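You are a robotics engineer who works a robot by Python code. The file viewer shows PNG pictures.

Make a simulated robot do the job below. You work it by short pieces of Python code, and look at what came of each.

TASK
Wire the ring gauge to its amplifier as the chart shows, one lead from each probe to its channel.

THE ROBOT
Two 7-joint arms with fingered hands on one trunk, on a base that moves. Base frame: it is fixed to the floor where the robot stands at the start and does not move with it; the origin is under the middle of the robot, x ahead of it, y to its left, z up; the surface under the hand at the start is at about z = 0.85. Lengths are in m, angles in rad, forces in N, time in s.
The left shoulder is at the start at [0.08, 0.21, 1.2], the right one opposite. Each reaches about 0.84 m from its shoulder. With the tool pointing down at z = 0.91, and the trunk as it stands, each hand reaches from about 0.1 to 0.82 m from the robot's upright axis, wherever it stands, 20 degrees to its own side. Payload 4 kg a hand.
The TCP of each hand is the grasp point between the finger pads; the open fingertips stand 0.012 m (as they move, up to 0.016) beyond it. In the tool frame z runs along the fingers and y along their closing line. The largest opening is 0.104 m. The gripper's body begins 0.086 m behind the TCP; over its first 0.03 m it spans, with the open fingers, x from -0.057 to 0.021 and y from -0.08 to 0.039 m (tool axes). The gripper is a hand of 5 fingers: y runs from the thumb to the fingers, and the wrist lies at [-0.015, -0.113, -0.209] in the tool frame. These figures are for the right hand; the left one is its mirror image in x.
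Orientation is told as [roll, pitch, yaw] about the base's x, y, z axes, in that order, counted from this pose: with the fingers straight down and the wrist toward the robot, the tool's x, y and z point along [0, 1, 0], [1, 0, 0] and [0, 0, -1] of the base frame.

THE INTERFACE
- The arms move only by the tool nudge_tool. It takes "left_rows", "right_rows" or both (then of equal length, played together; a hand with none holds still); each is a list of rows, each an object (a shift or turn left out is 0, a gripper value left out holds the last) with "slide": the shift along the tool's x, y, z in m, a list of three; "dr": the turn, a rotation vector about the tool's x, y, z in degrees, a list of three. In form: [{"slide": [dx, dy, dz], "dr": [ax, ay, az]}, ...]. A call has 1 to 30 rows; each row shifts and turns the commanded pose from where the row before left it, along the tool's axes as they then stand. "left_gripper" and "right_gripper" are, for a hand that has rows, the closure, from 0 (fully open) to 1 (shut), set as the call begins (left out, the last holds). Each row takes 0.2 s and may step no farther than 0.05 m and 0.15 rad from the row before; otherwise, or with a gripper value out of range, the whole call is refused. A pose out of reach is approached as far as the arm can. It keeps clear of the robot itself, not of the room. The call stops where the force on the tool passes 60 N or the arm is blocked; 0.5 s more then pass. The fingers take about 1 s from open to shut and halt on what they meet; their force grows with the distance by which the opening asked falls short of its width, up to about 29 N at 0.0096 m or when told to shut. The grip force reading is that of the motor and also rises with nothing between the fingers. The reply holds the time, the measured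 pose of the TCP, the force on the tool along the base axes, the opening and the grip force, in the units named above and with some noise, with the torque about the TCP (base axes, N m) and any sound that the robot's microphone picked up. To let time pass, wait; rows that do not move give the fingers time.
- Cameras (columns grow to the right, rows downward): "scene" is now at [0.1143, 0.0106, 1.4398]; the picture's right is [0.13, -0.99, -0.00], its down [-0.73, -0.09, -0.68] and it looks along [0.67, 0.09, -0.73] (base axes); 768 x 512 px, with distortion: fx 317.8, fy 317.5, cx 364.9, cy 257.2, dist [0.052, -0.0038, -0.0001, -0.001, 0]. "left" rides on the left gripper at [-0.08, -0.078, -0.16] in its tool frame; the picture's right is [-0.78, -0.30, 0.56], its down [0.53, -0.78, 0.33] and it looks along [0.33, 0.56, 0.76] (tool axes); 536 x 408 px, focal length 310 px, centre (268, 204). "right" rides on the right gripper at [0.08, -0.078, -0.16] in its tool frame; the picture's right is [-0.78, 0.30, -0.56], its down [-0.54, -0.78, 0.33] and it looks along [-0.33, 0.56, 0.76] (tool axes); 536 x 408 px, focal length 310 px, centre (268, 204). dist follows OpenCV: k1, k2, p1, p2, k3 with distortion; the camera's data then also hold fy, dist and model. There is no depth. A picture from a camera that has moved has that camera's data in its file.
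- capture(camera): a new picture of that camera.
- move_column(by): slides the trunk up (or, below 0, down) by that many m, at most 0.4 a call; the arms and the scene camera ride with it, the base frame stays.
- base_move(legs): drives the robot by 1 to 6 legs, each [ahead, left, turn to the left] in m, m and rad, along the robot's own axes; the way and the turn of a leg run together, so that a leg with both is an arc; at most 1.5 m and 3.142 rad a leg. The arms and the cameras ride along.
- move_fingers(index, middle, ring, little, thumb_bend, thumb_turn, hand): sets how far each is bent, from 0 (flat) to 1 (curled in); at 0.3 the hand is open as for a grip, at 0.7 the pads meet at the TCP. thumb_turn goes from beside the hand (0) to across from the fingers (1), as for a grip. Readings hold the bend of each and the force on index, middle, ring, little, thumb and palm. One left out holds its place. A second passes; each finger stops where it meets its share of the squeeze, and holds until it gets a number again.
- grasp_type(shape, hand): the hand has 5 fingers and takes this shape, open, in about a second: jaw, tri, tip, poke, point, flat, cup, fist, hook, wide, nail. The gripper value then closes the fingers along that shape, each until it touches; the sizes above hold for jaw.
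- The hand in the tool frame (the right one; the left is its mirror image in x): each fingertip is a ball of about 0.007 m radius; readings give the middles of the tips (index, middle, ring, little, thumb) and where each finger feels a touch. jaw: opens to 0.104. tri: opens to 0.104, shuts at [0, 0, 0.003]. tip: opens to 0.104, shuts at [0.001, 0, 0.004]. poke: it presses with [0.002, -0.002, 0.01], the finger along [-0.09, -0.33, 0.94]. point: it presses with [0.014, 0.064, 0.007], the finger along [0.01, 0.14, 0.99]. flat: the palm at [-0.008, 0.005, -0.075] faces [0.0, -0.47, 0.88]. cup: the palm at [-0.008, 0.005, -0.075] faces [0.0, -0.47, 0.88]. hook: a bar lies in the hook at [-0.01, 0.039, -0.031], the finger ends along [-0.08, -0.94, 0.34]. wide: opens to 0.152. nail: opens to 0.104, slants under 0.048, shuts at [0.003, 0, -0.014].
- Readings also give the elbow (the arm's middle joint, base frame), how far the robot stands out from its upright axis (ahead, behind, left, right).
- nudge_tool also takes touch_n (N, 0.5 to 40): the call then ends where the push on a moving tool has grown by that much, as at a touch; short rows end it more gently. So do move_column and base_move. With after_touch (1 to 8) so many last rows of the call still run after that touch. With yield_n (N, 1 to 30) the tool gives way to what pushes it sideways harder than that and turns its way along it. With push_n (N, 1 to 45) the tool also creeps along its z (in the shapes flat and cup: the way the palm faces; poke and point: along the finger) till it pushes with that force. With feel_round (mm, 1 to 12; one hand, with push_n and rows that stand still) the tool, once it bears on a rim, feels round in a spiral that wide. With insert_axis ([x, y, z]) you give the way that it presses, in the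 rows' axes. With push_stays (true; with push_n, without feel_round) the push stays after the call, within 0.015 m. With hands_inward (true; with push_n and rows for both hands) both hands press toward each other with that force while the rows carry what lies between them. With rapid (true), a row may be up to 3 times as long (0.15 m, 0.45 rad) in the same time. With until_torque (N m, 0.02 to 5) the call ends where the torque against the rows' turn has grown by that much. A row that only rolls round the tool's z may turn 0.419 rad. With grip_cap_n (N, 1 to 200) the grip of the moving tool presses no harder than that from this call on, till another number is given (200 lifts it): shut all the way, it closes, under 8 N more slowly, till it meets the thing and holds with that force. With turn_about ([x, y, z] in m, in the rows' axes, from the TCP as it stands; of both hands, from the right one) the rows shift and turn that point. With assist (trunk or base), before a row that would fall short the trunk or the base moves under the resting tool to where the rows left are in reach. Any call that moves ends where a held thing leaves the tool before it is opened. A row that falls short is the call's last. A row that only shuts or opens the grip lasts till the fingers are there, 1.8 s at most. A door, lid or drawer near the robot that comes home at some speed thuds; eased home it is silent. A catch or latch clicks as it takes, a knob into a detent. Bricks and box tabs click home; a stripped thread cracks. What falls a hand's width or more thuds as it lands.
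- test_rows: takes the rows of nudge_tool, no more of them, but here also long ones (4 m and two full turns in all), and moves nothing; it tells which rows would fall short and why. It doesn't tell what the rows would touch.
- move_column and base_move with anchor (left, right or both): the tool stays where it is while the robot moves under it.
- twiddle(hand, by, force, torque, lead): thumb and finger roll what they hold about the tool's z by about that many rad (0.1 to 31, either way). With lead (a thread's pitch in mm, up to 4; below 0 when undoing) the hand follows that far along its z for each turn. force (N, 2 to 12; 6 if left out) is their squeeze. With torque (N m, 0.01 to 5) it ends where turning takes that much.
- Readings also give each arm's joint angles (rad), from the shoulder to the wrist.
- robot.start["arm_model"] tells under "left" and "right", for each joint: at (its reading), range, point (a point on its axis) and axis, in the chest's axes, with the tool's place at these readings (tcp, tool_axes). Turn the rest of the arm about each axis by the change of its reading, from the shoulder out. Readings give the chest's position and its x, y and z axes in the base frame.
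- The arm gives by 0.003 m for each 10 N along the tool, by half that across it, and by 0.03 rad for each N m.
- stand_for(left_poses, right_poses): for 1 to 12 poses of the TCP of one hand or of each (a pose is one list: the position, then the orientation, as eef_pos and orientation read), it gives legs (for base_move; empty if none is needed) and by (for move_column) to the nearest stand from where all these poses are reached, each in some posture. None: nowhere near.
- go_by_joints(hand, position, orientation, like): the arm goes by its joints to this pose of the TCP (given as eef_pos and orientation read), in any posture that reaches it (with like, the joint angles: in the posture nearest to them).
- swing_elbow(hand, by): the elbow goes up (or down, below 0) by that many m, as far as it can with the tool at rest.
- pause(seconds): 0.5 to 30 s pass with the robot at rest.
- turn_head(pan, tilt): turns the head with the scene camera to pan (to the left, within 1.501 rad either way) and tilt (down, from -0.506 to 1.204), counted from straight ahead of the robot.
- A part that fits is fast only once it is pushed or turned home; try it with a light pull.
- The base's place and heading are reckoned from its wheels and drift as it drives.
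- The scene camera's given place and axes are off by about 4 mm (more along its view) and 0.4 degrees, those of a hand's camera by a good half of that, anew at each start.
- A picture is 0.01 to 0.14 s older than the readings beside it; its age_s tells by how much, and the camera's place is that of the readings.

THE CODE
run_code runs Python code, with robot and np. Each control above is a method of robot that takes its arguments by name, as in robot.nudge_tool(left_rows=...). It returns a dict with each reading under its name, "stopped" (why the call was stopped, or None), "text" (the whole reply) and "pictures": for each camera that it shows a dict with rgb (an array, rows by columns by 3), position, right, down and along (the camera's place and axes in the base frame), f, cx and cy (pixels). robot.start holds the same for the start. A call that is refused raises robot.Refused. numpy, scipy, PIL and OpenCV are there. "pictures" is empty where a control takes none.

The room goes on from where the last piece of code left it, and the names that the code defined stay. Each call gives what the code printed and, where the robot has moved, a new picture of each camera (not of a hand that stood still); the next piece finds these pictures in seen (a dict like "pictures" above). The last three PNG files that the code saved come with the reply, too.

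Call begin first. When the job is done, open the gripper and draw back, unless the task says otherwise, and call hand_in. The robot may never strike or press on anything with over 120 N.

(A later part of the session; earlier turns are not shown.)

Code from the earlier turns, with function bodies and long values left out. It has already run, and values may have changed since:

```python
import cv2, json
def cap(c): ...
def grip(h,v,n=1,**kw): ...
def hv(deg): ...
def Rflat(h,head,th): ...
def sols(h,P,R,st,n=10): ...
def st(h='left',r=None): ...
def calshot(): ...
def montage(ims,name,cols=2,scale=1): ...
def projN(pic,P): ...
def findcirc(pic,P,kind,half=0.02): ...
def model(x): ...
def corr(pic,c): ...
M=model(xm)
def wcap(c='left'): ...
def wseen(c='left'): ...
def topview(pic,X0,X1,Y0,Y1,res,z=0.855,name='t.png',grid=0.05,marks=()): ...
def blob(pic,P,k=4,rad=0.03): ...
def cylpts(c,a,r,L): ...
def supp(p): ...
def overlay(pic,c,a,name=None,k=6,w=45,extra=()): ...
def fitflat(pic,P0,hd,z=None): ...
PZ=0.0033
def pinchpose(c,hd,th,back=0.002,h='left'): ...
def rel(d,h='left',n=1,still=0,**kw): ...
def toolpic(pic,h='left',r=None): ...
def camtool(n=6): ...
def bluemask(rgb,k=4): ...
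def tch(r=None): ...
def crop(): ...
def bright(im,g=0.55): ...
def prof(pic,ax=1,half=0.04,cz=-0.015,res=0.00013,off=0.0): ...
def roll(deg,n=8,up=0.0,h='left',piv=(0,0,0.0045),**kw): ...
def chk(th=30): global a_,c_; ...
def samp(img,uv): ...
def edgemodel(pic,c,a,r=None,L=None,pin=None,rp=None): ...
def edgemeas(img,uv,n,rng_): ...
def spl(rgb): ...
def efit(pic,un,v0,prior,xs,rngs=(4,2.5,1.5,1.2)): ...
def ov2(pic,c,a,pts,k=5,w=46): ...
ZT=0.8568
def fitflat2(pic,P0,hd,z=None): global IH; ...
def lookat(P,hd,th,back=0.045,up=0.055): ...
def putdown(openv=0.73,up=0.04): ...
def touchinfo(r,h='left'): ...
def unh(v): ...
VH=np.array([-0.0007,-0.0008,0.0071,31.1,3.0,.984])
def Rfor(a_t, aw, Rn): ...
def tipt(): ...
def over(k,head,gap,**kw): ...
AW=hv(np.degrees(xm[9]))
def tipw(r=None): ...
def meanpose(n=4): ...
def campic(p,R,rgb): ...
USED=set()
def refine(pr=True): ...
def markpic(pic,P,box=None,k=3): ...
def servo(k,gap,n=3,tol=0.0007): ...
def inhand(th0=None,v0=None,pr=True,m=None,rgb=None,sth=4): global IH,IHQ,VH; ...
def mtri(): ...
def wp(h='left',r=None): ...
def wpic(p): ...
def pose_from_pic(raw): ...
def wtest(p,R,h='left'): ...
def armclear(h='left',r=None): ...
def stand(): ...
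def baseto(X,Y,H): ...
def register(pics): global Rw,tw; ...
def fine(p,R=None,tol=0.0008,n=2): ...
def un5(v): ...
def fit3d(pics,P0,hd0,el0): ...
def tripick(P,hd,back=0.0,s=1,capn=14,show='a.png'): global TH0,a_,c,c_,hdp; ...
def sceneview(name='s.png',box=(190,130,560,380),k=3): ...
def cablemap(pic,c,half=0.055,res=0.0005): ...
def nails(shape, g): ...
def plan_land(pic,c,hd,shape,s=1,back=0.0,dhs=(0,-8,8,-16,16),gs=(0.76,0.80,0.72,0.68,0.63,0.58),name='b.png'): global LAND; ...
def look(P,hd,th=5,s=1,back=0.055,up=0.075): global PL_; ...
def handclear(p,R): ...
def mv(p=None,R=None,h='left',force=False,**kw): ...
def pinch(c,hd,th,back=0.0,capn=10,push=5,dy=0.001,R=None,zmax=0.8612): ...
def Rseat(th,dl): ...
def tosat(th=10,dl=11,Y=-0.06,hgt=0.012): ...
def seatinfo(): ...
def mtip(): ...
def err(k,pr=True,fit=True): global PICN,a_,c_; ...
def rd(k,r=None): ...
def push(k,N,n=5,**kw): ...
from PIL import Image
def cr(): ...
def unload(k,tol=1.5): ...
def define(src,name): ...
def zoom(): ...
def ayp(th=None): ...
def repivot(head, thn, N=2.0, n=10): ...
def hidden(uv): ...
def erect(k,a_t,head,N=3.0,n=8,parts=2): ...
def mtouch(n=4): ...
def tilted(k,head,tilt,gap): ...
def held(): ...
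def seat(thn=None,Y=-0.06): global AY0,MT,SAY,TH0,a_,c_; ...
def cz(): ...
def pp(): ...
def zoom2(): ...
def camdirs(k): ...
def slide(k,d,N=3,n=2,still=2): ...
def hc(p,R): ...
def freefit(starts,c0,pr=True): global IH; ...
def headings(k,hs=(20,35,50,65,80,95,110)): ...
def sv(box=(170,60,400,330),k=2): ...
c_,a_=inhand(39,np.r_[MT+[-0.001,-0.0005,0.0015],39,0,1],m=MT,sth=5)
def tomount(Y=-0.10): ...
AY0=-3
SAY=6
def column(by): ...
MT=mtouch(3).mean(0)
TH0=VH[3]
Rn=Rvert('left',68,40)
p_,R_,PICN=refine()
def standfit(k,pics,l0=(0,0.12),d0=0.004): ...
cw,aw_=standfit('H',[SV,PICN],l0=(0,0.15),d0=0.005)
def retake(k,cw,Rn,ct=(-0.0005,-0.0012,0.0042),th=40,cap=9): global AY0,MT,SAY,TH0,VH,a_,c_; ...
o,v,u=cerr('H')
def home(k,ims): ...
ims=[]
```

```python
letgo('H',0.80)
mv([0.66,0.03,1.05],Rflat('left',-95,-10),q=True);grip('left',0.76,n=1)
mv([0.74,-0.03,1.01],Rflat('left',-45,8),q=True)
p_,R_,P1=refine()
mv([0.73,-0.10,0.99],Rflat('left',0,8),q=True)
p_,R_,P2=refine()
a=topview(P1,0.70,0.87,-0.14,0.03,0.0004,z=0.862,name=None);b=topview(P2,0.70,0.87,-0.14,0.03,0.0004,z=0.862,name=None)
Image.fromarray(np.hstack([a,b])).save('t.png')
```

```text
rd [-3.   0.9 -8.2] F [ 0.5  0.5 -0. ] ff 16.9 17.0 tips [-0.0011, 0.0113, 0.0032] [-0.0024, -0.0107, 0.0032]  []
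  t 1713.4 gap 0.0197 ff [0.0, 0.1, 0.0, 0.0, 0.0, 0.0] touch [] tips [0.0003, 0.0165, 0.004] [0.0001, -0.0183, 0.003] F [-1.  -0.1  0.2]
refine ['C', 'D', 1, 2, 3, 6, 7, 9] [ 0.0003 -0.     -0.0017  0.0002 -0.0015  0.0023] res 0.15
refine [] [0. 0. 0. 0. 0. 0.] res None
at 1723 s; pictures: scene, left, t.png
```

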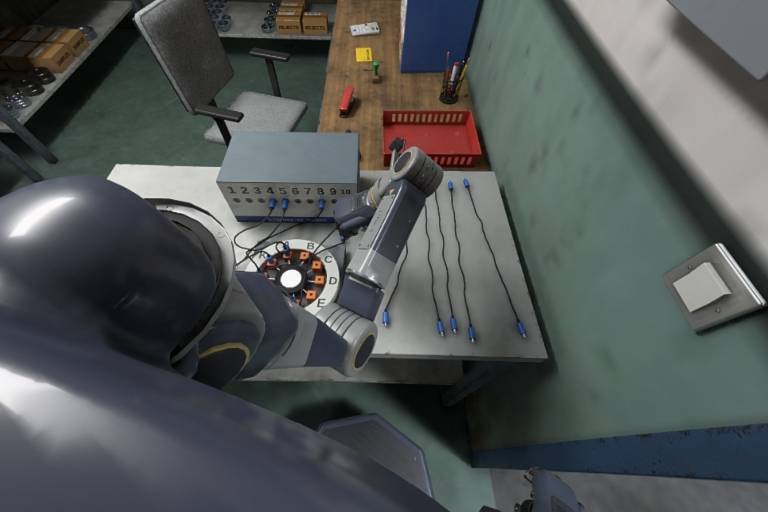

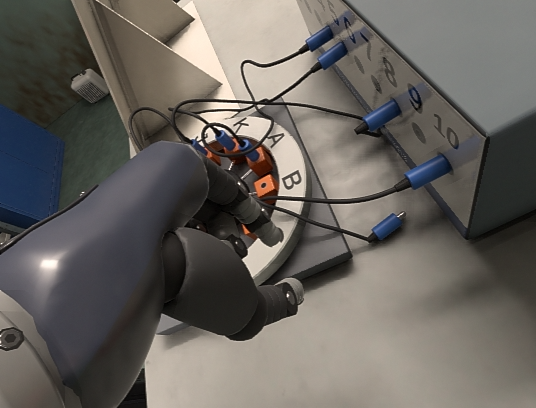

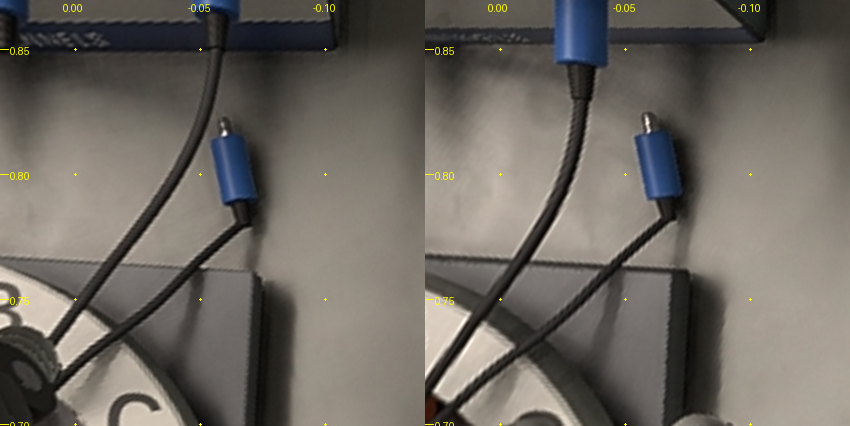

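```python
v5=fit3d([P1,P2],[0.803,-0.063,0.857],13,0)
c,a=un5(v5);hd=v5[3]
for hh in (hd,hd-12):
  for th in (0,8,15,22,30):
    R=Rflat('left',hh,th);p=c-hv(hd)*0.002-R[:,2]*PZ
    so=sols('left',p,R,stand(),5)
    print(round(hh),th,[o for o in handclear(p,R) if o[1]!='table'][:3],[(round(float(x[0]),2)) for x in so[:1]])
```

```text
3d [ 0.8038 -0.0625  0.8591 12.8327  7.1816] tip [ 0.8253 -0.0576  0.8563] tail [ 0.7815 -0.0676  0.862 ]
13 0 [(-0.0064, 'plug10', 'palm'), (0.0073, 'amp', 'cam'), (0.0113, 'plug8', 'iMCP')] [0.3]
13 8 [(0.0042, 'plug10', 'palm'), (0.0137, 'plate', 'mPIP'), (0.0186, 'amp', 'cam')] [0.24]
13 15 [(0.0101, 'plate', 'rPIP'), (0.0145, 'plug10', 'palm'), (0.0252, 'ring', 'lMCP')] [0.49]
13 22 [(0.0055, 'plate', 'rPIP'), (0.0174, 'ring', 'lMCP'), (0.0243, 'plug10', 'tCMC')] [0.52]
13 30 [(-0.0002, 'plate', 'rPIP'), (0.0099, 'ring', 'lMCP'), (0.0352, 'plug10', 'tCMC')] [0.42]
1 0 [(-0.005, 'plug10', 'palm'), (0.0092, 'plug8', 'iMCP'), (0.0185, 'plate', 'rPIP')] [0.37]
1 8 [(0.0063, 'plug10', 'palm'), (0.0143, 'plate', 'rPIP'), (0.0145, 'plug8', 'iMCP')] [0.4]
1 15 [(0.0101, 'plate', 'rPIP'), (0.0169, 'plug10', 'palm'), (0.0181, 'ring', 'lPIP')] [0.33]
1 22 [(0.0055, 'plate', 'rPIP'), (0.0102, 'ring', 'lMCP'), (0.0276, 'plug10', 'palm')] [0.49]
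1 30 [(-0.0006, 'ring', 'lMCP'), (-0.0002, 'plate', 'rPIP'), (0.0375, 'plug8', 'iMCP')] [0.33]
at 1723 s; pictures: a.png
```

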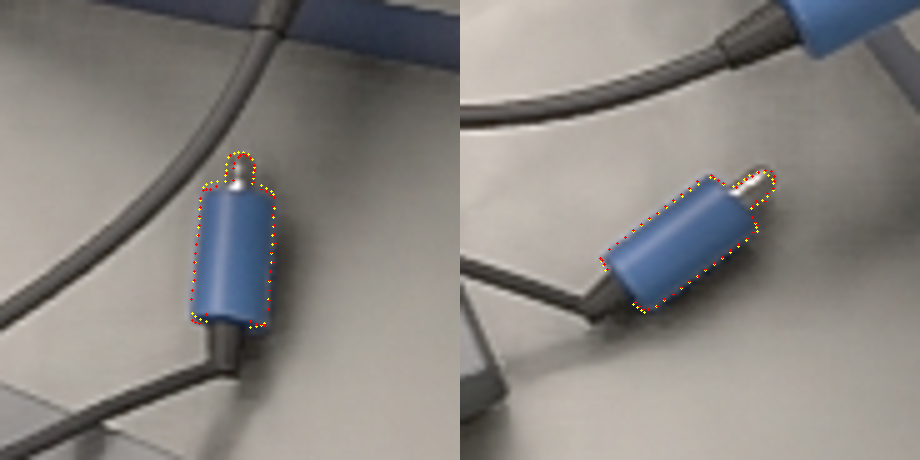

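```python
c=np.array([c[0],c[1],0.8585]);R=Rflat('left',hd-4,18);p=c-hv(hd)*0.002-R[:,2]*PZ
mv(p-R[:,2]*0.11+[-0.015,0,0],R,q=True);mv(p-R[:,2]*0.045+[-0.005,0,0],R,step=0.01);tch()
i0=bright(cap('left')['rgb'],0.7)
pick(c,hd,hh=hd-4,g=0.76,th=18)
Image.fromarray(IH).save('b.png');Image.fromarray(i0).save('a.png')
```

```text
l t 1726.6 stop None p [ 0.7816 -0.0653  0.9049] z [ 0.31  0.05 -0.95] F [ 0.3 -0.6  1.1] gap 0.0245 gf 0.0 clr (0.177, 'amp') el [ 0.44 -0.08  1.07] q [-0.18  0.48  0.43  1.16 -0.9  -1.68  2.16]
  t 1726.6 gap 0.0245 ff [0.0, 0.1, 0.0, 0.1, 0.0, 0.1] touch [] tips [-0.0006, 0.0189, 0.0034] [-0.0001, -0.0198, 0.0026] F [ 0.3 -0.6  1.1]
  pp [ 0.8008 -0.063   0.8603] F [-0.3 -0.5  3. ] ff [0.0, 0.1, 0.0, 0.0, 2.1, 0.0] touch [(4, [0.0058, -0.022, 0.0122])] 
  off [-0.0007  0.0011  0.    ]
  pp [ 0.8011 -0.0613  0.8597] F [-0.7 -1.   4.6] ff [9.1, 0.0, 0.0, 0.0, 11.1, 0.0] touch [(0, [-0.0023, 0.0059, 0.0058]), (4, [0.0009, -0.0085, 0.006])] 
  pp [ 0.8006 -0.0604  0.8709] F [-0.2  1.2 -1.2] ff [4.5, 0.0, 0.0, 0.0, 4.5, 0.0] touch [(0, [0.0, 0.0064, 0.0059]), (4, [0.0012, -0.0071, 0.0051])] 
inhand c [-0.0027 -0.0016  0.0088] th 18.3 ay 0.0 k 1.000 ahead 0.0035 lat [ 0.0002 -0.0012  0.0006] (39, 0.14) tip [-0.0238 -0.0016  0.0158]
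at 1736 s; pictures: scene, left, b.png, a.png
```

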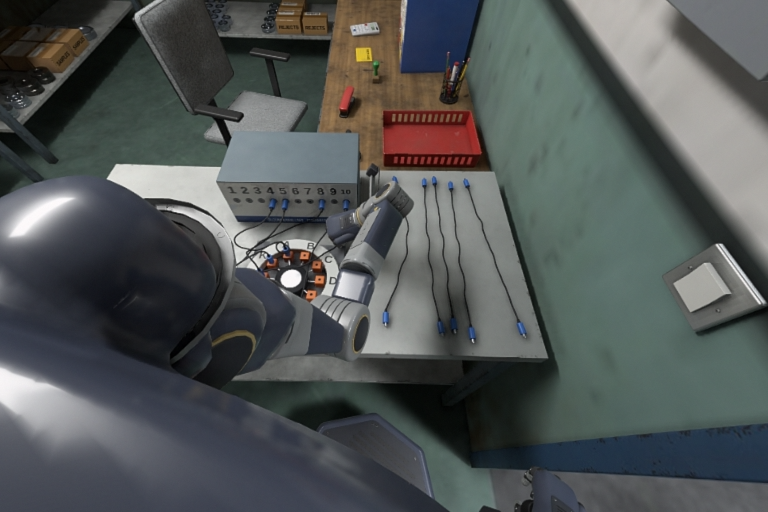

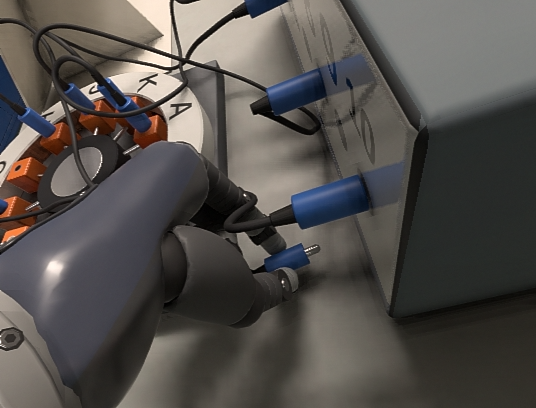

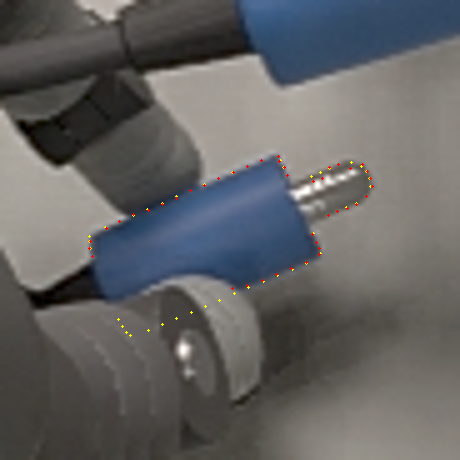

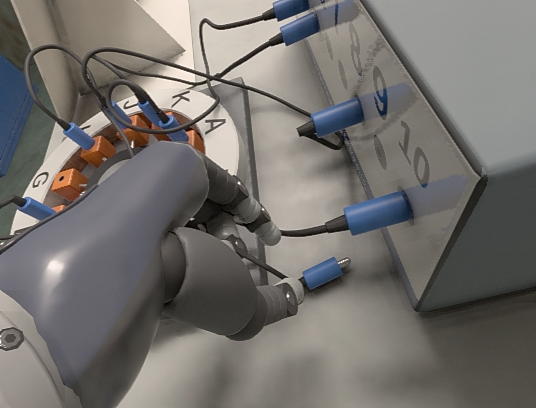

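```python
mv([0.79,-0.115,0.89],step=0.015,q=True);held()
mv([0.765,-0.125,0.96],step=0.02,q=True);held();i0=bright(cap('left')['rgb'],0.7)
mv([0.76,-0.09,1.03],Rflat('left',-40,12),step=0.02,q=True);held()
mv([0.79,0.0,1.045],Rflat('left',-90,10),step=0.025,q=True);held();tch()
Image.fromarray(i0).save('a.png')
```

```text
t 1745.0 gap 0.001 ff [5.1, 0.1, 0.0, 0.0, 5.2, 0.0] touch [(0, [0.0001, 0.0055, 0.0068]), (4, [0.0022, -0.0078, 0.0066])] tips [-0.0006, 0.0096, 0.0054] [0.0006, -0.013, 0.0041] F [ 0.7 -0.2 -0.9]
at 1745 s; pictures: scene, left, a.png
```

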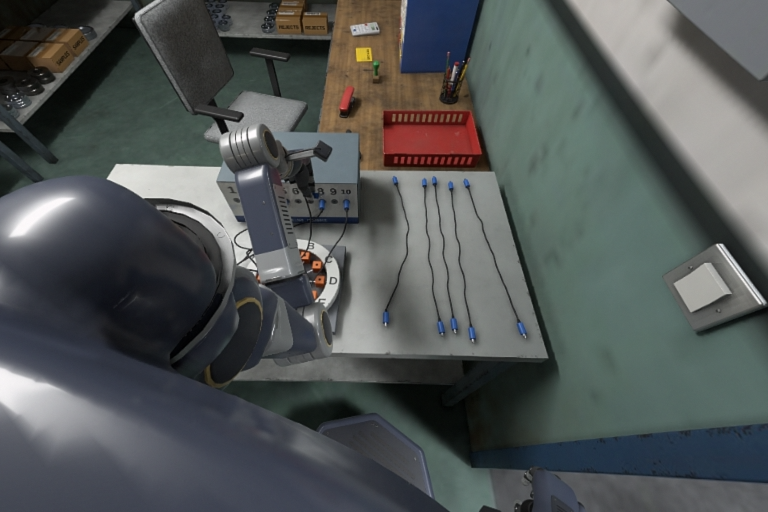

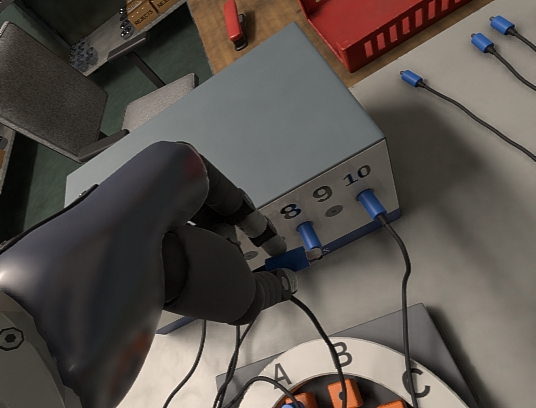

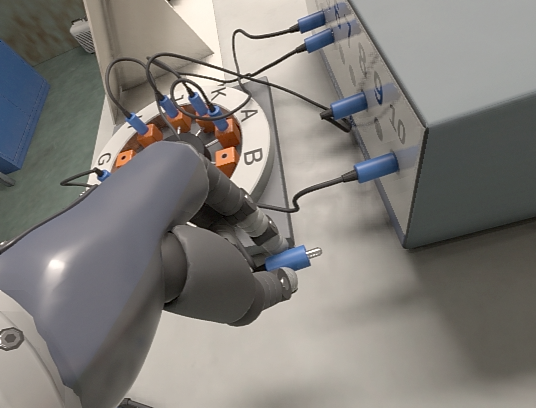

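```python
seatedge(37,0.02)
```

```text
inhand c [-0.0022 -0.0027  0.0095] th 21.7 ay -3.4 k 1.000 ahead -0.0001 lat [ 0.0004 -0.0011  0.0007] (35, 0.23) tip [-0.0228 -0.004   0.0177]
  pp [0.8587 0.0253 1.0214] F [ 0.1 -0.3  0.4] ff [5.0, 0.0, 0.1, 0.0, 4.7, 0.0] touch [(0, [0.0002, 0.0062, 0.0059]), (4, [0.0006, -0.007, 0.0066])] stopped in row 6 (left hand): the force on the tool changed by as much as was asked; the c
  pp [0.8586 0.0249 1.022 ] F [ 0.6 -0.5  2.3] ff [5.6, 0.0, 0.0, 0.0, 4.7, 0.0] touch [(0, [0.0004, 0.006, 0.0057]), (4, [0.0011, -0.0071, 0.0057])] 
  pp [0.8584 0.0246 1.0219] F [-1.3  0.3  2.2] ff [4.8, 0.0, 0.0, 0.1, 5.1, 0.0] touch [(0, [0.001, 0.0057, 0.0069]), (4, [0.0018, -0.0075, 0.0053])] 
inhand c [-0.0019 -0.0031  0.0091] th 34.8 ay -3.0 k 0.999 ahead 0.0033 lat [ 0.001  -0.0016  0.0013] (37, 0.15) tip [-0.0201 -0.0042  0.0218]
  plug at [0.856  0.0196 1.0179] [-0.0559 -0.9981  0.0262]
  pp [0.8585 0.0251 1.0212] F [-0.4 -0.2  3.2] ff [6.3, 0.0, 0.0, 0.0, 5.4, 0.1] touch [(0, [-0.0004, 0.0066, 0.0061]), (4, [0.0016, -0.0073, 0.0052])] 
  pp [0.8587 0.0252 1.0208] F [-0.4 -0.3  5. ] ff [7.0, 0.0, 0.0, 0.0, 5.8, 0.1] touch [(0, [0.0001, 0.0056, 0.0063]), (4, [0.0009, -0.0072, 0.0049])] 
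  pp [0.8593 0.0257 1.0207] F [-0.1 -0.1  7. ] ff [7.5, 0.0, 0.0, 0.0, 6.1, 0.1] touch [(0, [-0.0005, 0.0059, 0.0058]), (4, [0.001, -0.0071, 0.0058])] 
  pp [0.8593 0.0258 1.0204] F [-0.2 -0.2  8.3] ff [8.2, 0.1, 0.1, 0.0, 6.4, 0.1] touch [(0, [-0.0001, 0.007, 0.0056]), (4, [0.0007, -0.0063, 0.0052])] 
  pp [0.8588 0.0252 1.0202] F [-0.1 -0.5  9.3] ff [8.7, 0.0, 0.0, 0.0, 6.6, 0.0] touch [(0, [0.0003, 0.007, 0.006]), (4, [0.0004, -0.0079, 0.005])] 
  pp [0.8586 0.0253 1.0188] F [ 0.6 -0.2  9.3] ff [8.5, 0.0, 0.0, 0.1, 6.0, 0.0] touch [(0, [0.0005, 0.0065, 0.0058]), (4, [0.0007, -0.0059, 0.005])] 
  pp [0.8583 0.0249 1.017 ] F [0.4 0.1 9.7] ff [10.8, 0.0, 0.0, 0.1, 6.0, 0.0] touch [(0, [0.0015, 0.0102, 0.0081]), (4, [0.0004, -0.0072, 0.0039])] 
  t 1762.0 gap 0.0037 ff [5.3, 0.0, 0.1, 0.0, 5.5, 0.0] touch [(0, [-0.0012, 0.0044, 0.0057]), (4, [0.0017, -0.008, 0.0042])] tips [-0.001, 0.0096, 0.0058] [0.0026, -0.0144, 0.0036] F [-0.6  0.5 -0.6]
MT [-0.0001 -0.0012  0.0045] [-0.0003 -0.0013  0.0047]
inhand c [-0.0036 -0.0025  0.0077] th 36.4 ay -3.8 k 1.000 ahead 0.0048 lat [ 0.0004 -0.0009  0.0004] (38, 0.2) tip [-0.0215 -0.004   0.0208]
at 1764 s; pictures: scene, left, b.png
```

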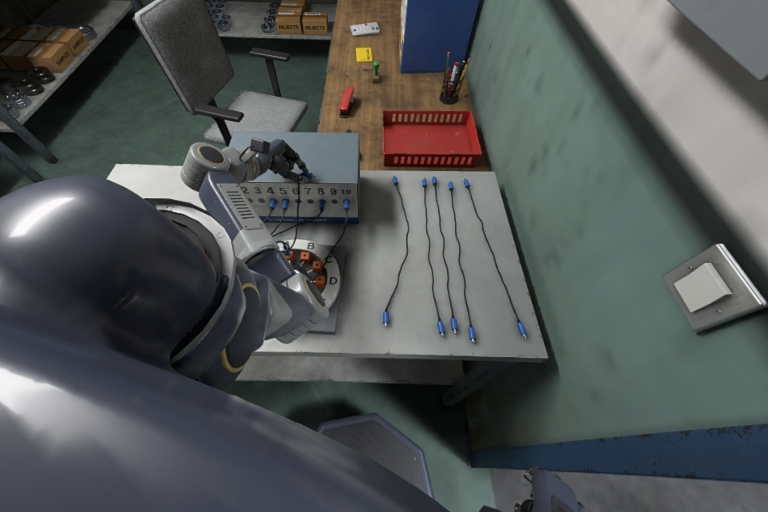

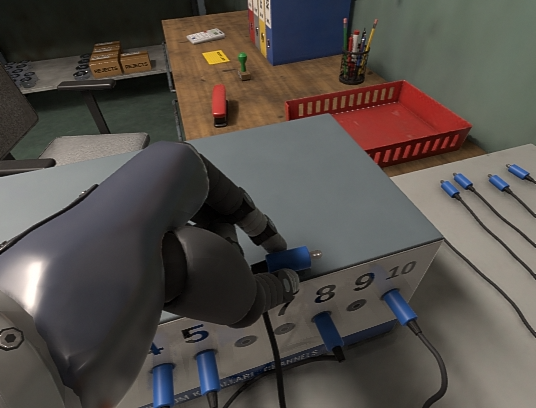

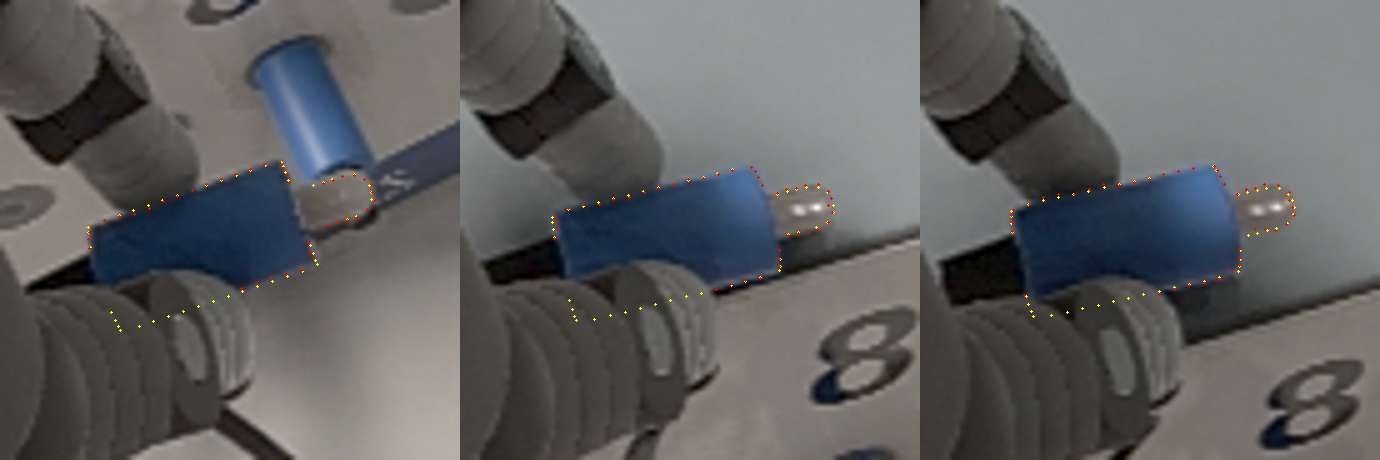

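```python
MODE='s'
for k in (2,1):
    p,R=over(k,0,0.0);print(k,p,handclear(p+AW*0.009,R)[:3],[(round(float(x[0]),2),round(float(x[2]),2),x[3],np.round(x[1],2)) for x in sols('left',p,R,stand(),8)[:2]])
mv([0.80,0.02,1.06],q=True);held()
mv([0.80,0.14,1.22],Rflat('left',-45,20),step=0.025,q=True);held()
mv([0.81,0.22,1.18],Rflat('left',-20,25),step=0.025);held()
```

```text
2 [0.8221 0.1846 0.9487] [(0.0175, 'amp', 'iDIP'), (0.0187, 'plug4', 'tIP'), (0.0483, 'plug5', 'tIP')] [(0.37, 0.15, 'chart', array([ 0.87,  0.23, -0.16,  1.47,  2.49,  1.14, -1.29])), (0.29, 0.14, 'chart', array([ 1.58,  0.4 , -1.14,  1.47, -0.44, -1.28,  2.1 ]))]
1 [0.8223 0.2167 0.9487] [(0.0174, 'amp', 'iDIP'), (0.0483, 'plug4', 'tIP'), (0.0573, 'chart', 'heel2')] [(0.41, 0.12, 'chart', array([ 0.65,  0.25,  0.22,  1.45, -0.66, -1.04,  1.71])), (0.41, 0.12, 'chart', array([ 0.88,  0.24, -0.06,  1.45, -0.62, -1.07,  1.76]))]
l t 1768.9 stop None p [0.8092 0.2217 1.1799] z [ 0.4  -0.14 -0.9 ] F [-0.1  0.3  0.6] gap 0.0007 gf 3.2 clr (0.19, 'chart') el [0.56 0.01 1.12] q [ 0.64  0.78  0.48  1.8  -0.46 -1.68  0.59]
at 1769 s; pictures: scene, left
```

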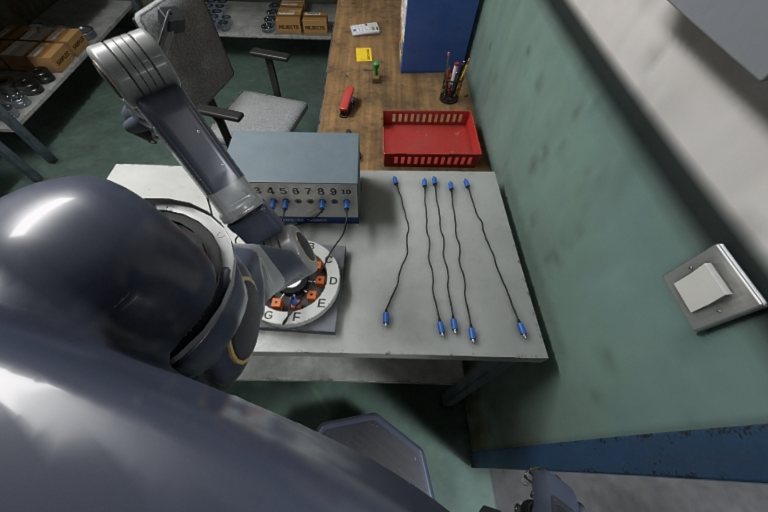

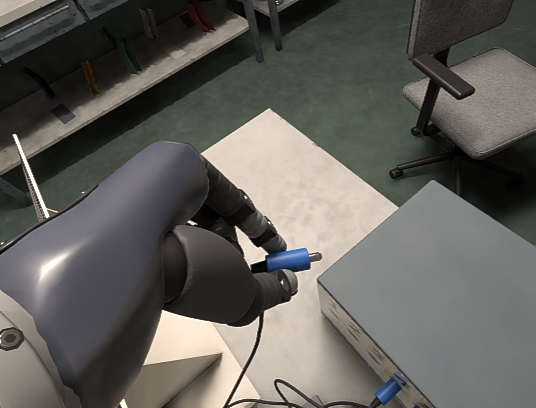

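```python
mv([0.80,0.215,1.06],Rflat('left',-10,30),step=0.025,q=True);held()
mv([0.785,0.19,0.99],Rflat('left',0,35),step=0.02,q=True);held()
mv(*over(2,0,0.035)); MT=mtouch(3).mean(0); tch(); err(2)
Image.fromarray(markpic(PICN,[M[j] for j in range(1,11)],box=(220,150,460,400))).save('b.png')
```

```text
l t 1772.7 stop None p [0.7876 0.1866 0.9494] z [ 0.59  0.03 -0.8 ] F [-0.3  0.2  0.9] gap 0.0025 gf 2.9 clr (0.144, 'chart') el [ 0.37 -0.    1.05] q [ 0.27  0.11  0.55  1.62 -0.68 -1.07  1.74]
  t 1773.5 gap 0.0025 ff [5.5, 0.0, 0.0, 0.0, 5.6, 0.1] touch [(0, [-0.0002, 0.0066, 0.0049]), (4, [0.001, -0.0078, 0.0035])] tips [-0.0013, 0.0107, 0.0056] [0.0012, -0.0128, 0.0036] F [0.  0.4 0.1]
  tip-hole mm [-35.5   3.4  -1.8] axis [ 0.998 -0.038 -0.05 ] th 39.3 ay -5.4 (40, 0.16) by readings [-35.    1.7  -0.9]
at 1774 s; pictures: scene, left, b.png
```

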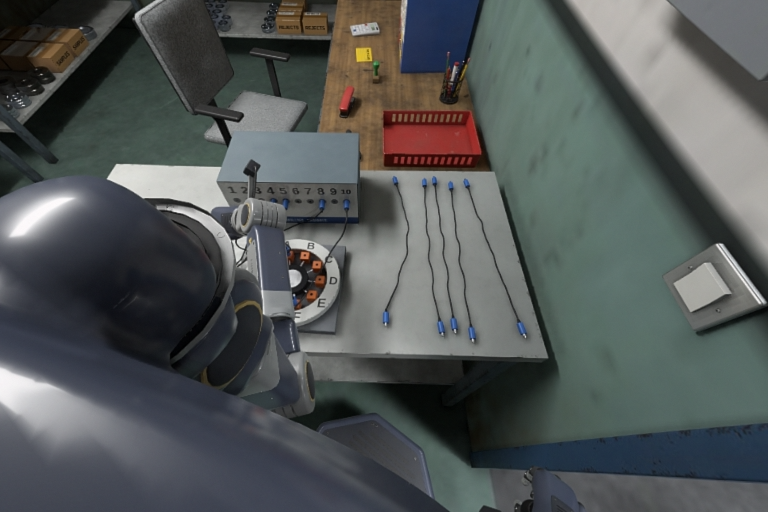

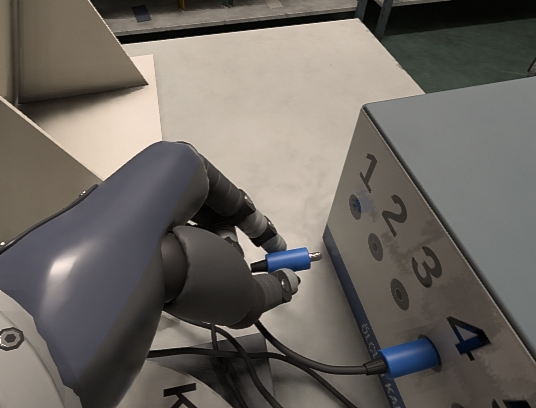

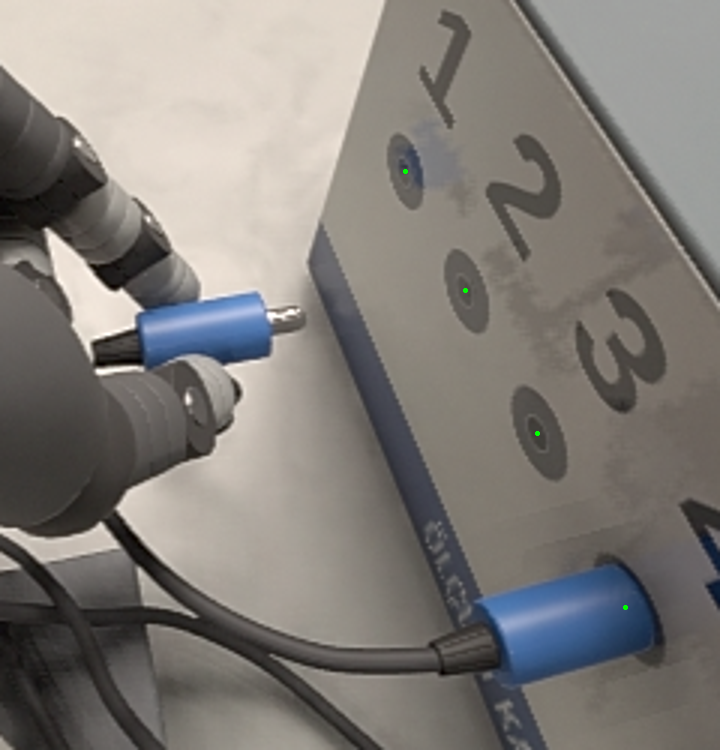

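```python
TH0=(TH0+VH[3])/2
r=plugin(2,0);st()
```

```text
tip-hole mm [-13.9   0.1  -0.3] axis [ 1.    -0.001  0.014] th 38.2 ay -5.6 (40, 0.14) by readings [-14.2  -1.3   0.6]
  tip-hole mm [-6.7  1.5 -0.9] axis [ 1.    -0.001  0.003] th 38.1 ay -5.6 (40, 0.11) by readings [-7.2  0.9 -2. ]
  tip-hole mm [-4.9 -0.8  1.8] axis [ 1.    -0.     0.006] th 38.2 ay -5.5 (40, 0.12) by readings [-4.1 -1.6  1.4]
  tip-hole mm [-3.6 -0.4 -1.4] axis [ 1.     0.008 -0.013] th 39.3 ay -5.2 (40, 0.12) by readings [-2.6 -0.3 -2.1]
  rd [ 2.9 -0.1 -0.3] F [-0.8  0.2 -0.3] ff 5.1 4.9 tips [-0.0013, 0.0107, 0.0056] [0.0022, -0.0128, 0.0027]  []
  middle: view 1.0 across 0.8 depth 1.1 mm; lean across -1.8, th 42.8 (41, 0.14)
  rd [4.4 0.9 0.9] F [-2.6  0.4 -0.1] ff 11.1 11.0 tips [-0.0009, 0.0104, 0.0041] [0.0022, -0.0128, 0.0027]  []
  middle: view -0.9 across 1.3 depth 2.1 mm; lean across -2.7, th 39.9 (37, 0.15)
  rd [4.3 1.1 0.1] F [-3.3  0.9  0. ] ff 11.3 10.7 tips [-0.0009, 0.0104, 0.0041] [0.0017, -0.0131, 0.0043]  []
  rd [ 4.8 -0.7  0.2] F [-4.3  0.8 -0. ] ff 11.3 11.0 tips [-0.0009, 0.0104, 0.0041] [0.0016, -0.013, 0.0049]  []
  middle: view 0.0 across 0.4 depth 3.1 mm; lean across -0.3, th 41.2 (37, 0.13)
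  rd [ 5.   0.3 -1.1] F [-6.3  1.5  0. ] ff 15.9 15.6 tips [-0.0048, 0.0101, 0.0054] [0.0012, -0.0122, 0.0034]  []
  rd [ 7.7 -1.5 -0. ] F [-8.2 -2.4  0.2] ff 17.1 18.9 tips [-0.0014, 0.0091, 0.0052] [-0.0003, -0.0129, 0.0041]  []
  rd [10.9 -2.  -0.5] F [-9.  -2.1  0.7] ff 19.9 21.2 tips [-0.0014, 0.0091, 0.0052] [0.0013, -0.0131, 0.0029]  [('heard', 'snap')]
     ['heard: snap']
SNAPPED
l t 1788.9 stop None p [0.833  0.1821 0.9487] z [ 0.62  0.06 -0.78] F [-7.6 -2.   1.1] gap 0.0021 gf 19.1 clr (0.159, 'chart') el [ 0.42 -0.02  1.05] q [ 0.29  0.26  0.54  1.45 -0.79 -1.04  1.81]
at 1789 s; pictures: scene, left, b.png
```

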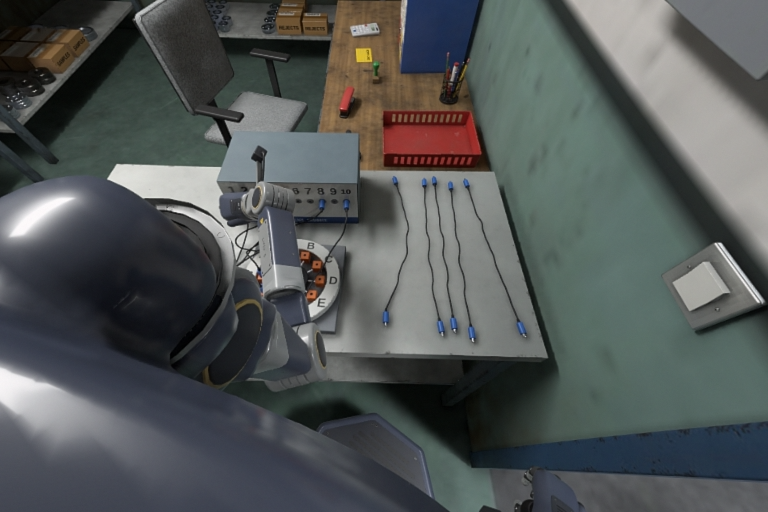

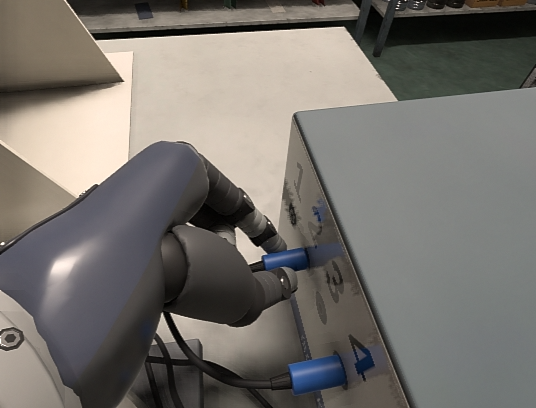

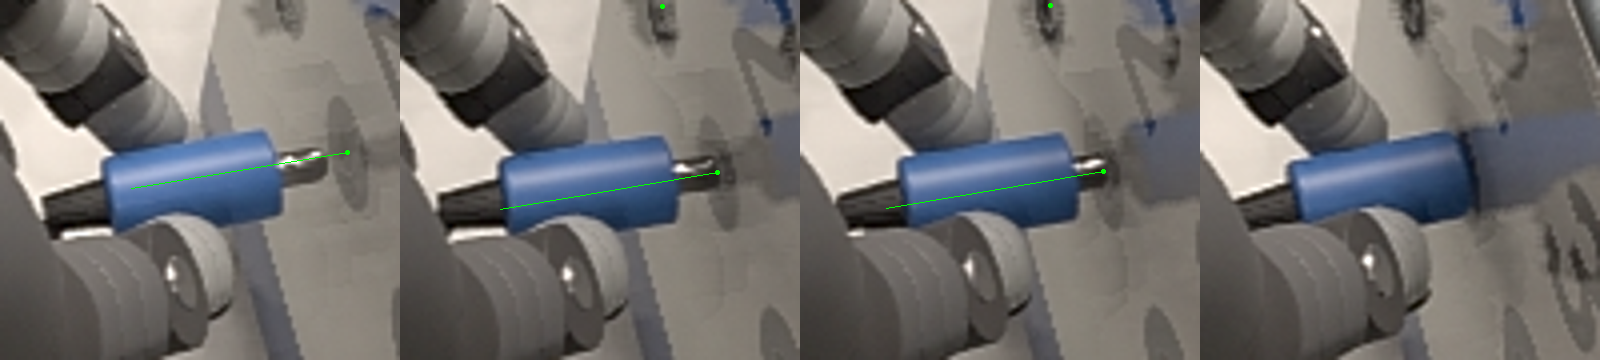

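```python
letgo(2,0.82); survey(); print(USED)
```

```text
rd [ 9.5 -1.6 -0.1] F [-0.7 -1.9  0.3] ff 18.9 21.2 tips [-0.0014, 0.0091, 0.0052] [0.0001, -0.0126, 0.0044]  []
  t 1795.5 gap 0.019 ff [0.0, 0.1, 0.0, 0.0, 0.1, 0.0] touch [] tips [-0.0005, 0.0171, 0.0042] [-0.0002, -0.0174, 0.0036] F [-0.9 -0.5  0.8]
Traceback (most recent call last):
  File "code232", line 1, in <module>
    letgo(2,0.82); survey(); print(USED)
                   ~~~~~~^^
Stop: hand would meet (-0.001, 'chart', 'lMCP') at t=0.3
at 1797 s; pictures: scene, left
```

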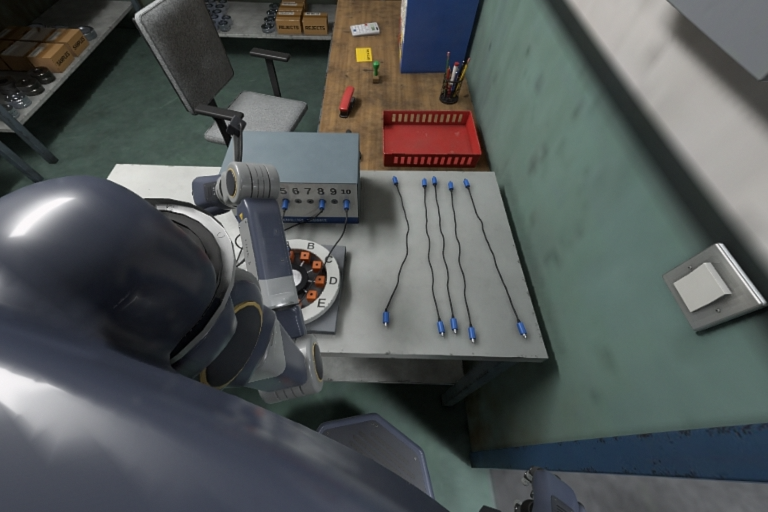

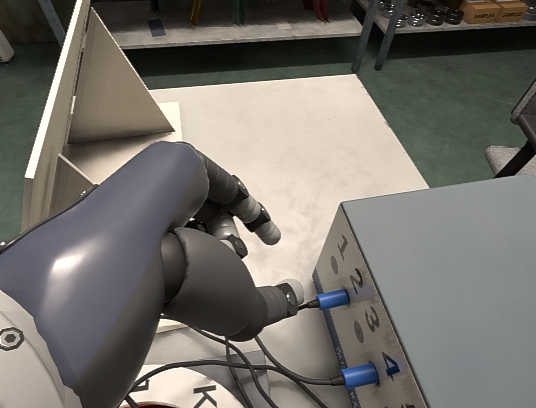

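```python
def survey():
    global MODE,SV
    MODE='p';grip('left',0.76,n=1)
    p,R=wp()
    if p[2]<1.03: mv([min(p[0],0.79),p[1],1.05],q=True)
    if p[1]>0.10 and p[0]>0.7: mv([0.76,0.08,1.08],Rflat('left',-40,20),q=True)
    mv([0.66,0.12,1.10],Rflat('left',-80,12),q=True)
    p_,R_,SV=refine()
    topview(SV,0.50,0.88,-0.14,0.30,0.0005,z=0.9,name='t.png')
survey();print(USED)
```

```text
refine ['C', 'D', 'E', 'G', 3, 6, 7, 9] [ 0.0002  0.0004 -0.0004  0.0007  0.0004  0.0023] res 0.21
{2, 4, 5, 'H', 'A', 8, 10, 'F', 'K', 'J'}
at 1802 s; pictures: scene, left, t.png
```

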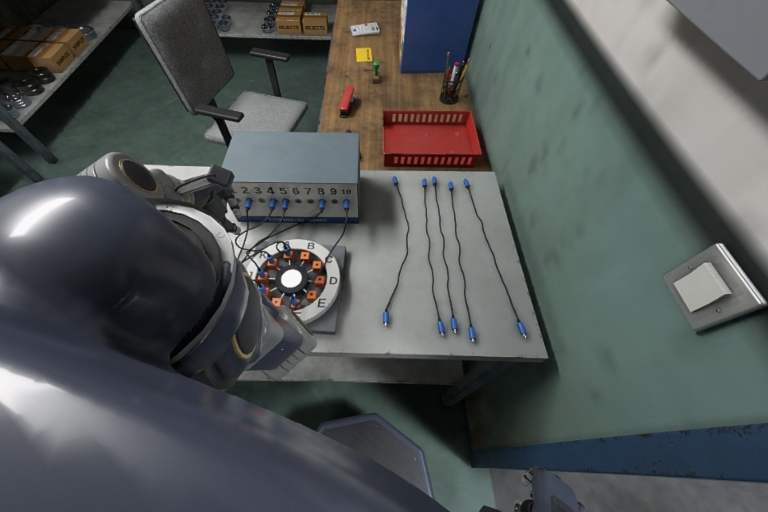

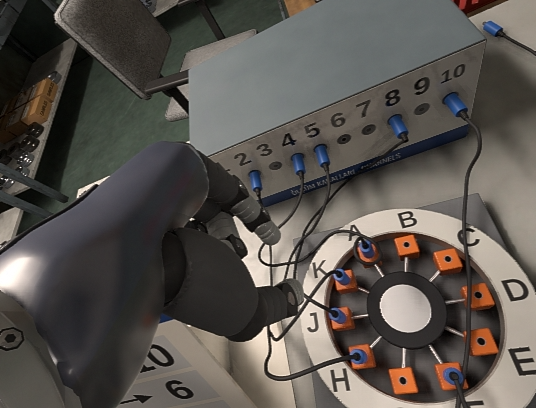

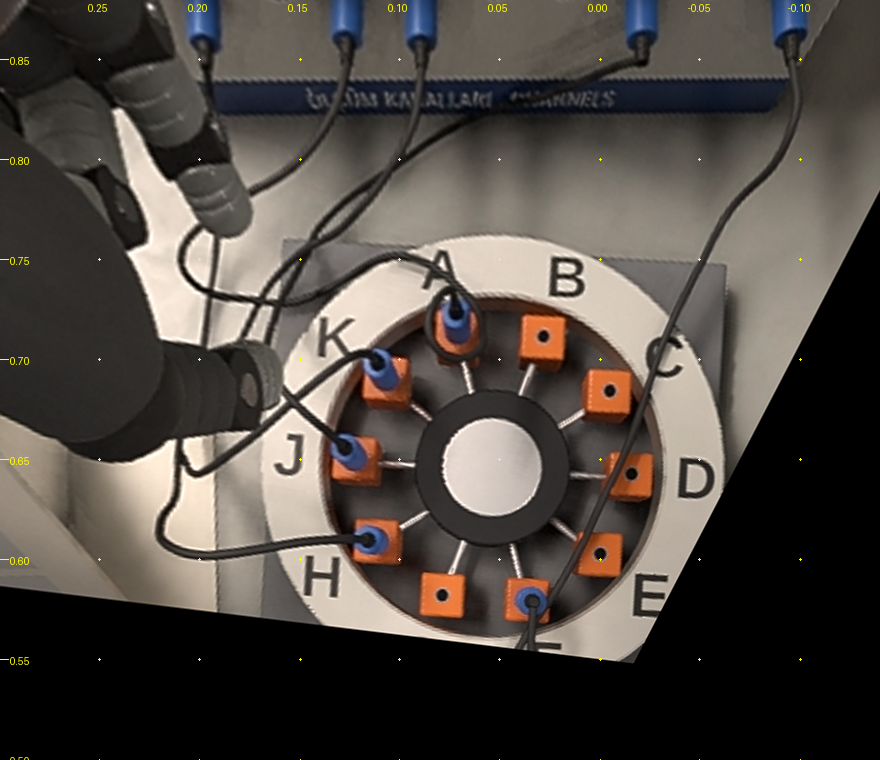

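```python
mv([0.64,-0.05,1.05],Rflat('left',-120,8),q=True)
c,hd=look([0.5625,-0.180,ZT],-180,th=8);i0=IH
pick(c,hd,g=0.76)
montage([i0,IH],'b.png',2)
```

```text
flat [ 0.5633 -0.1776  0.8568] hd -182.3 (49, 0.09)
  pp [ 0.565  -0.178   0.8585] F [-0.4  0.4  3.5] ff [0.4, 0.1, 0.0, 0.1, 5.2, 0.0] touch [(0, [0.0031, 0.0197, 0.0118]), (4, [0.0058, -0.0224, 0.0112])] 
  off [-0.0005  0.0002  0.    ]
  pp [ 0.5662 -0.1773  0.8578] F [-0.1  1.5  5.4] ff [2.6, 0.0, 0.1, 0.0, 7.6, 0.0] touch [(0, [-0.0014, 0.0055, 0.0047]), (4, [0.0042, -0.0144, 0.0089])] 
  pp [ 0.5672 -0.1762  0.8717] F [ 0.1  0.7 -0.3] ff [8.1, 0.0, 0.1, 0.0, 7.9, 0.0] touch [(0, [-0.0008, 0.0065, 0.0044]), (4, [-0.0001, -0.0075, 0.0045])] 
inhand c [-0.0014 -0.0015  0.0071] th 0.0 ay -3.4 k 0.999 ahead 0.0009 lat [ 0.     -0.0006  0.0012] (33, 0.28) tip [-0.0235 -0.0029  0.0071]
at 1817 s; pictures: scene, left, b.png
```

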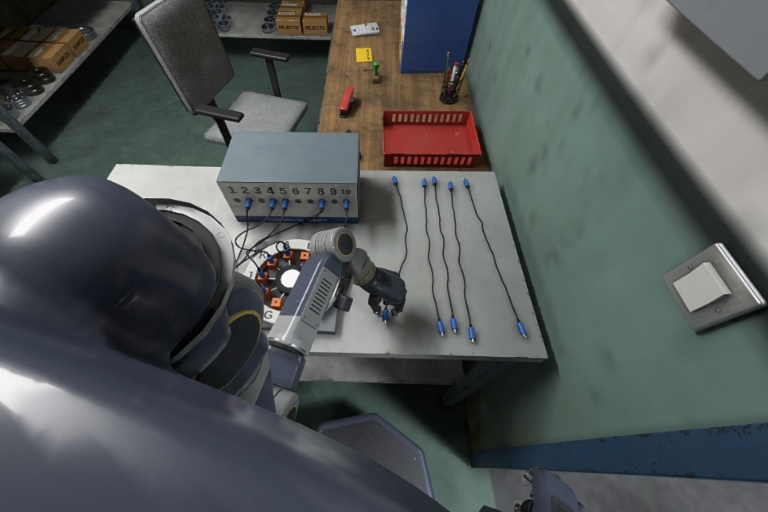

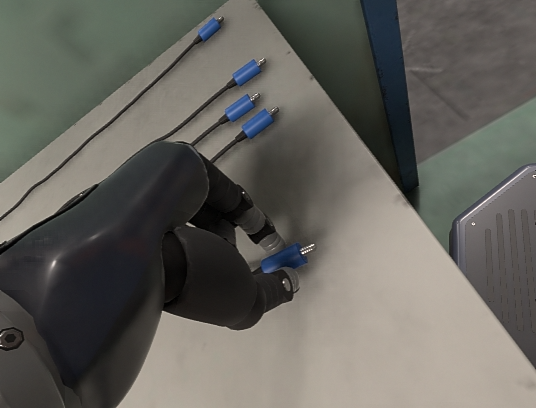

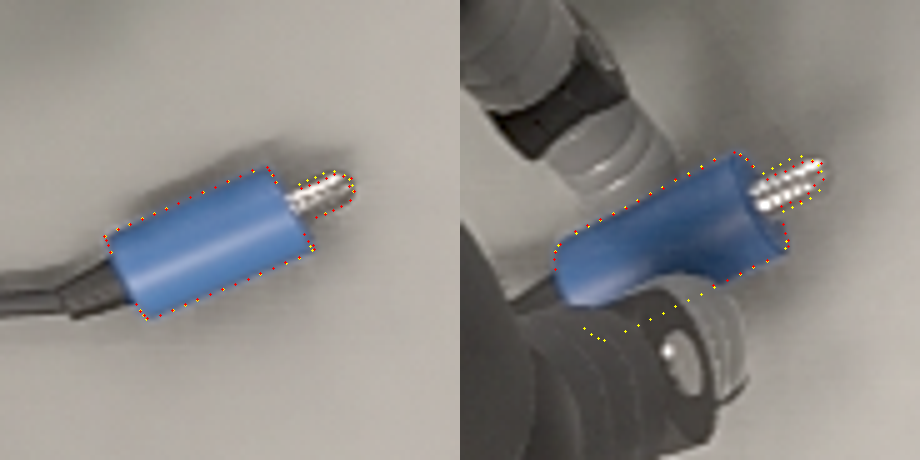

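```python
mv([0.51,-0.17,0.91],step=0.02,q=True);held()
mv([0.45,-0.20,0.96],Rflat('left',-175,10),step=0.02,q=True);held()
mv([0.375,-0.27,0.98],Rflat('left',-165,12),step=0.02);held()
i0=sv((200,130,560,380),2)
mv([0.52,-0.19,1.07],Rflat('left',-135,10),step=0.025,q=True);held()
mv([0.68,-0.10,1.08],Rflat('left',-100,10),step=0.025,q=True);held()
mv([0.79,-0.04,1.045],Rflat('left',-90,10),step=0.025,q=True);held()
Image.fromarray(i0).save('s.png')
seatedge(43,-0.03)
```

```text
l t 1822.8 stop None p [ 0.375  -0.2705  0.9808] z [-0.2  -0.06 -0.98] F [-0.9  0.2 -0.4] gap 0.0078 gf 7.9 clr (0.313, 'table') el [0.26 0.1  1.08] q [-0.04 -0.4  -0.52  2.22  0.13 -1.26 -0.18]
inhand c [-0.0022 -0.002   0.0081] th 6.4 ay 1.5 k 0.999 ahead 0.0009 lat [ 0.0001 -0.0005  0.0008] (35, 0.14) tip [-0.0242 -0.0015  0.0105]
  pp [ 0.8599 -0.0249  1.0192] F [-0.6  0.2  1.3] ff [4.1, 0.0, 0.1, 0.1, 3.9, 0.1] touch [(0, [-0.0022, 0.0061, 0.0052]), (4, [0.0003, -0.0078, 0.0048])] stopped in row 9 (left hand): the force on the tool changed by as much as was asked; the c
  pp [ 0.8597 -0.025   1.0189] F [-0.7 -0.1  0.7] ff [4.1, 0.1, 0.1, 0.1, 3.7, 0.0] touch [(0, [-0.001, 0.0052, 0.0045]), (4, [-0.0007, -0.0084, 0.005])] 
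  pp [ 0.8585 -0.025   1.019 ] F [ 0.  -0.7  1.5] ff [4.0, 0.0, 0.0, 0.1, 3.5, 0.1] touch [(0, [-0.0001, 0.0074, 0.0047]), (4, [0.0009, -0.0068, 0.0061])] 
  pp [ 0.8591 -0.0252  1.0203] F [ 0.4 -0.4  1.8] ff [3.8, 0.1, 0.0, 0.0, 3.7, 0.0] touch [(0, [0.0002, 0.0064, 0.0051]), (4, [0.0002, -0.0082, 0.0039])] 
inhand c [-0.0023 -0.0032  0.0055] th 37.5 ay 1.7 k 1.001 ahead 0.0012 lat [-0.0002 -0.002  -0.0002] (37, 0.14) tip [-0.0199 -0.0025  0.019 ]
  plug at [ 0.856  -0.0284  1.0197] [ 0.0121 -0.9954  0.0952]
  pp [ 0.8585 -0.0254  1.0187] F [-0.  -0.7  3. ] ff [4.9, 0.1, 0.0, 0.1, 3.9, 0.0] touch [(0, [0.0, 0.006, 0.0056]), (4, [0.0001, -0.0079, 0.0039])] 
  pp [ 0.8593 -0.0259  1.0179] F [ 0.3 -0.4  5.1] ff [5.6, 0.0, 0.0, 0.1, 4.2, 0.0] touch [(0, [-0.0003, 0.0057, 0.0049]), (4, [0.0001, -0.0076, 0.0033])] 
  pp [ 0.8595 -0.0247  1.0161] F [ 0.1 -0.7  6.3] ff [7.2, 0.0, 0.0, 0.0, 4.1, 0.0] touch [(0, [-0.0003, 0.007, 0.006]), (4, [-0.0006, -0.0079, 0.0038])] 
  t 1845.7 gap 0.0057 ff [6.9, 0.0, 0.1, 0.0, 7.0, 0.1] touch [(0, [0.0003, 0.0055, 0.0052]), (4, [0.0007, -0.0078, 0.0039])] tips [-0.0016, 0.0103, 0.0034] [0.0001, -0.0141, 0.0042] F [ 0.   0.1 -1.2]
MT [ 0.0001 -0.0011  0.0044] [-0.0014 -0.0011  0.004 ]
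inhand c [-0.002  -0.002   0.0078] th 42.5 ay 0.4 k 0.999 ahead 0.0038 lat [ 0.0007 -0.0009  0.0008] (36, 0.11) tip [-0.0183 -0.0019  0.0228]
at 1847 s; pictures: scene, left, s.png, b.png
```

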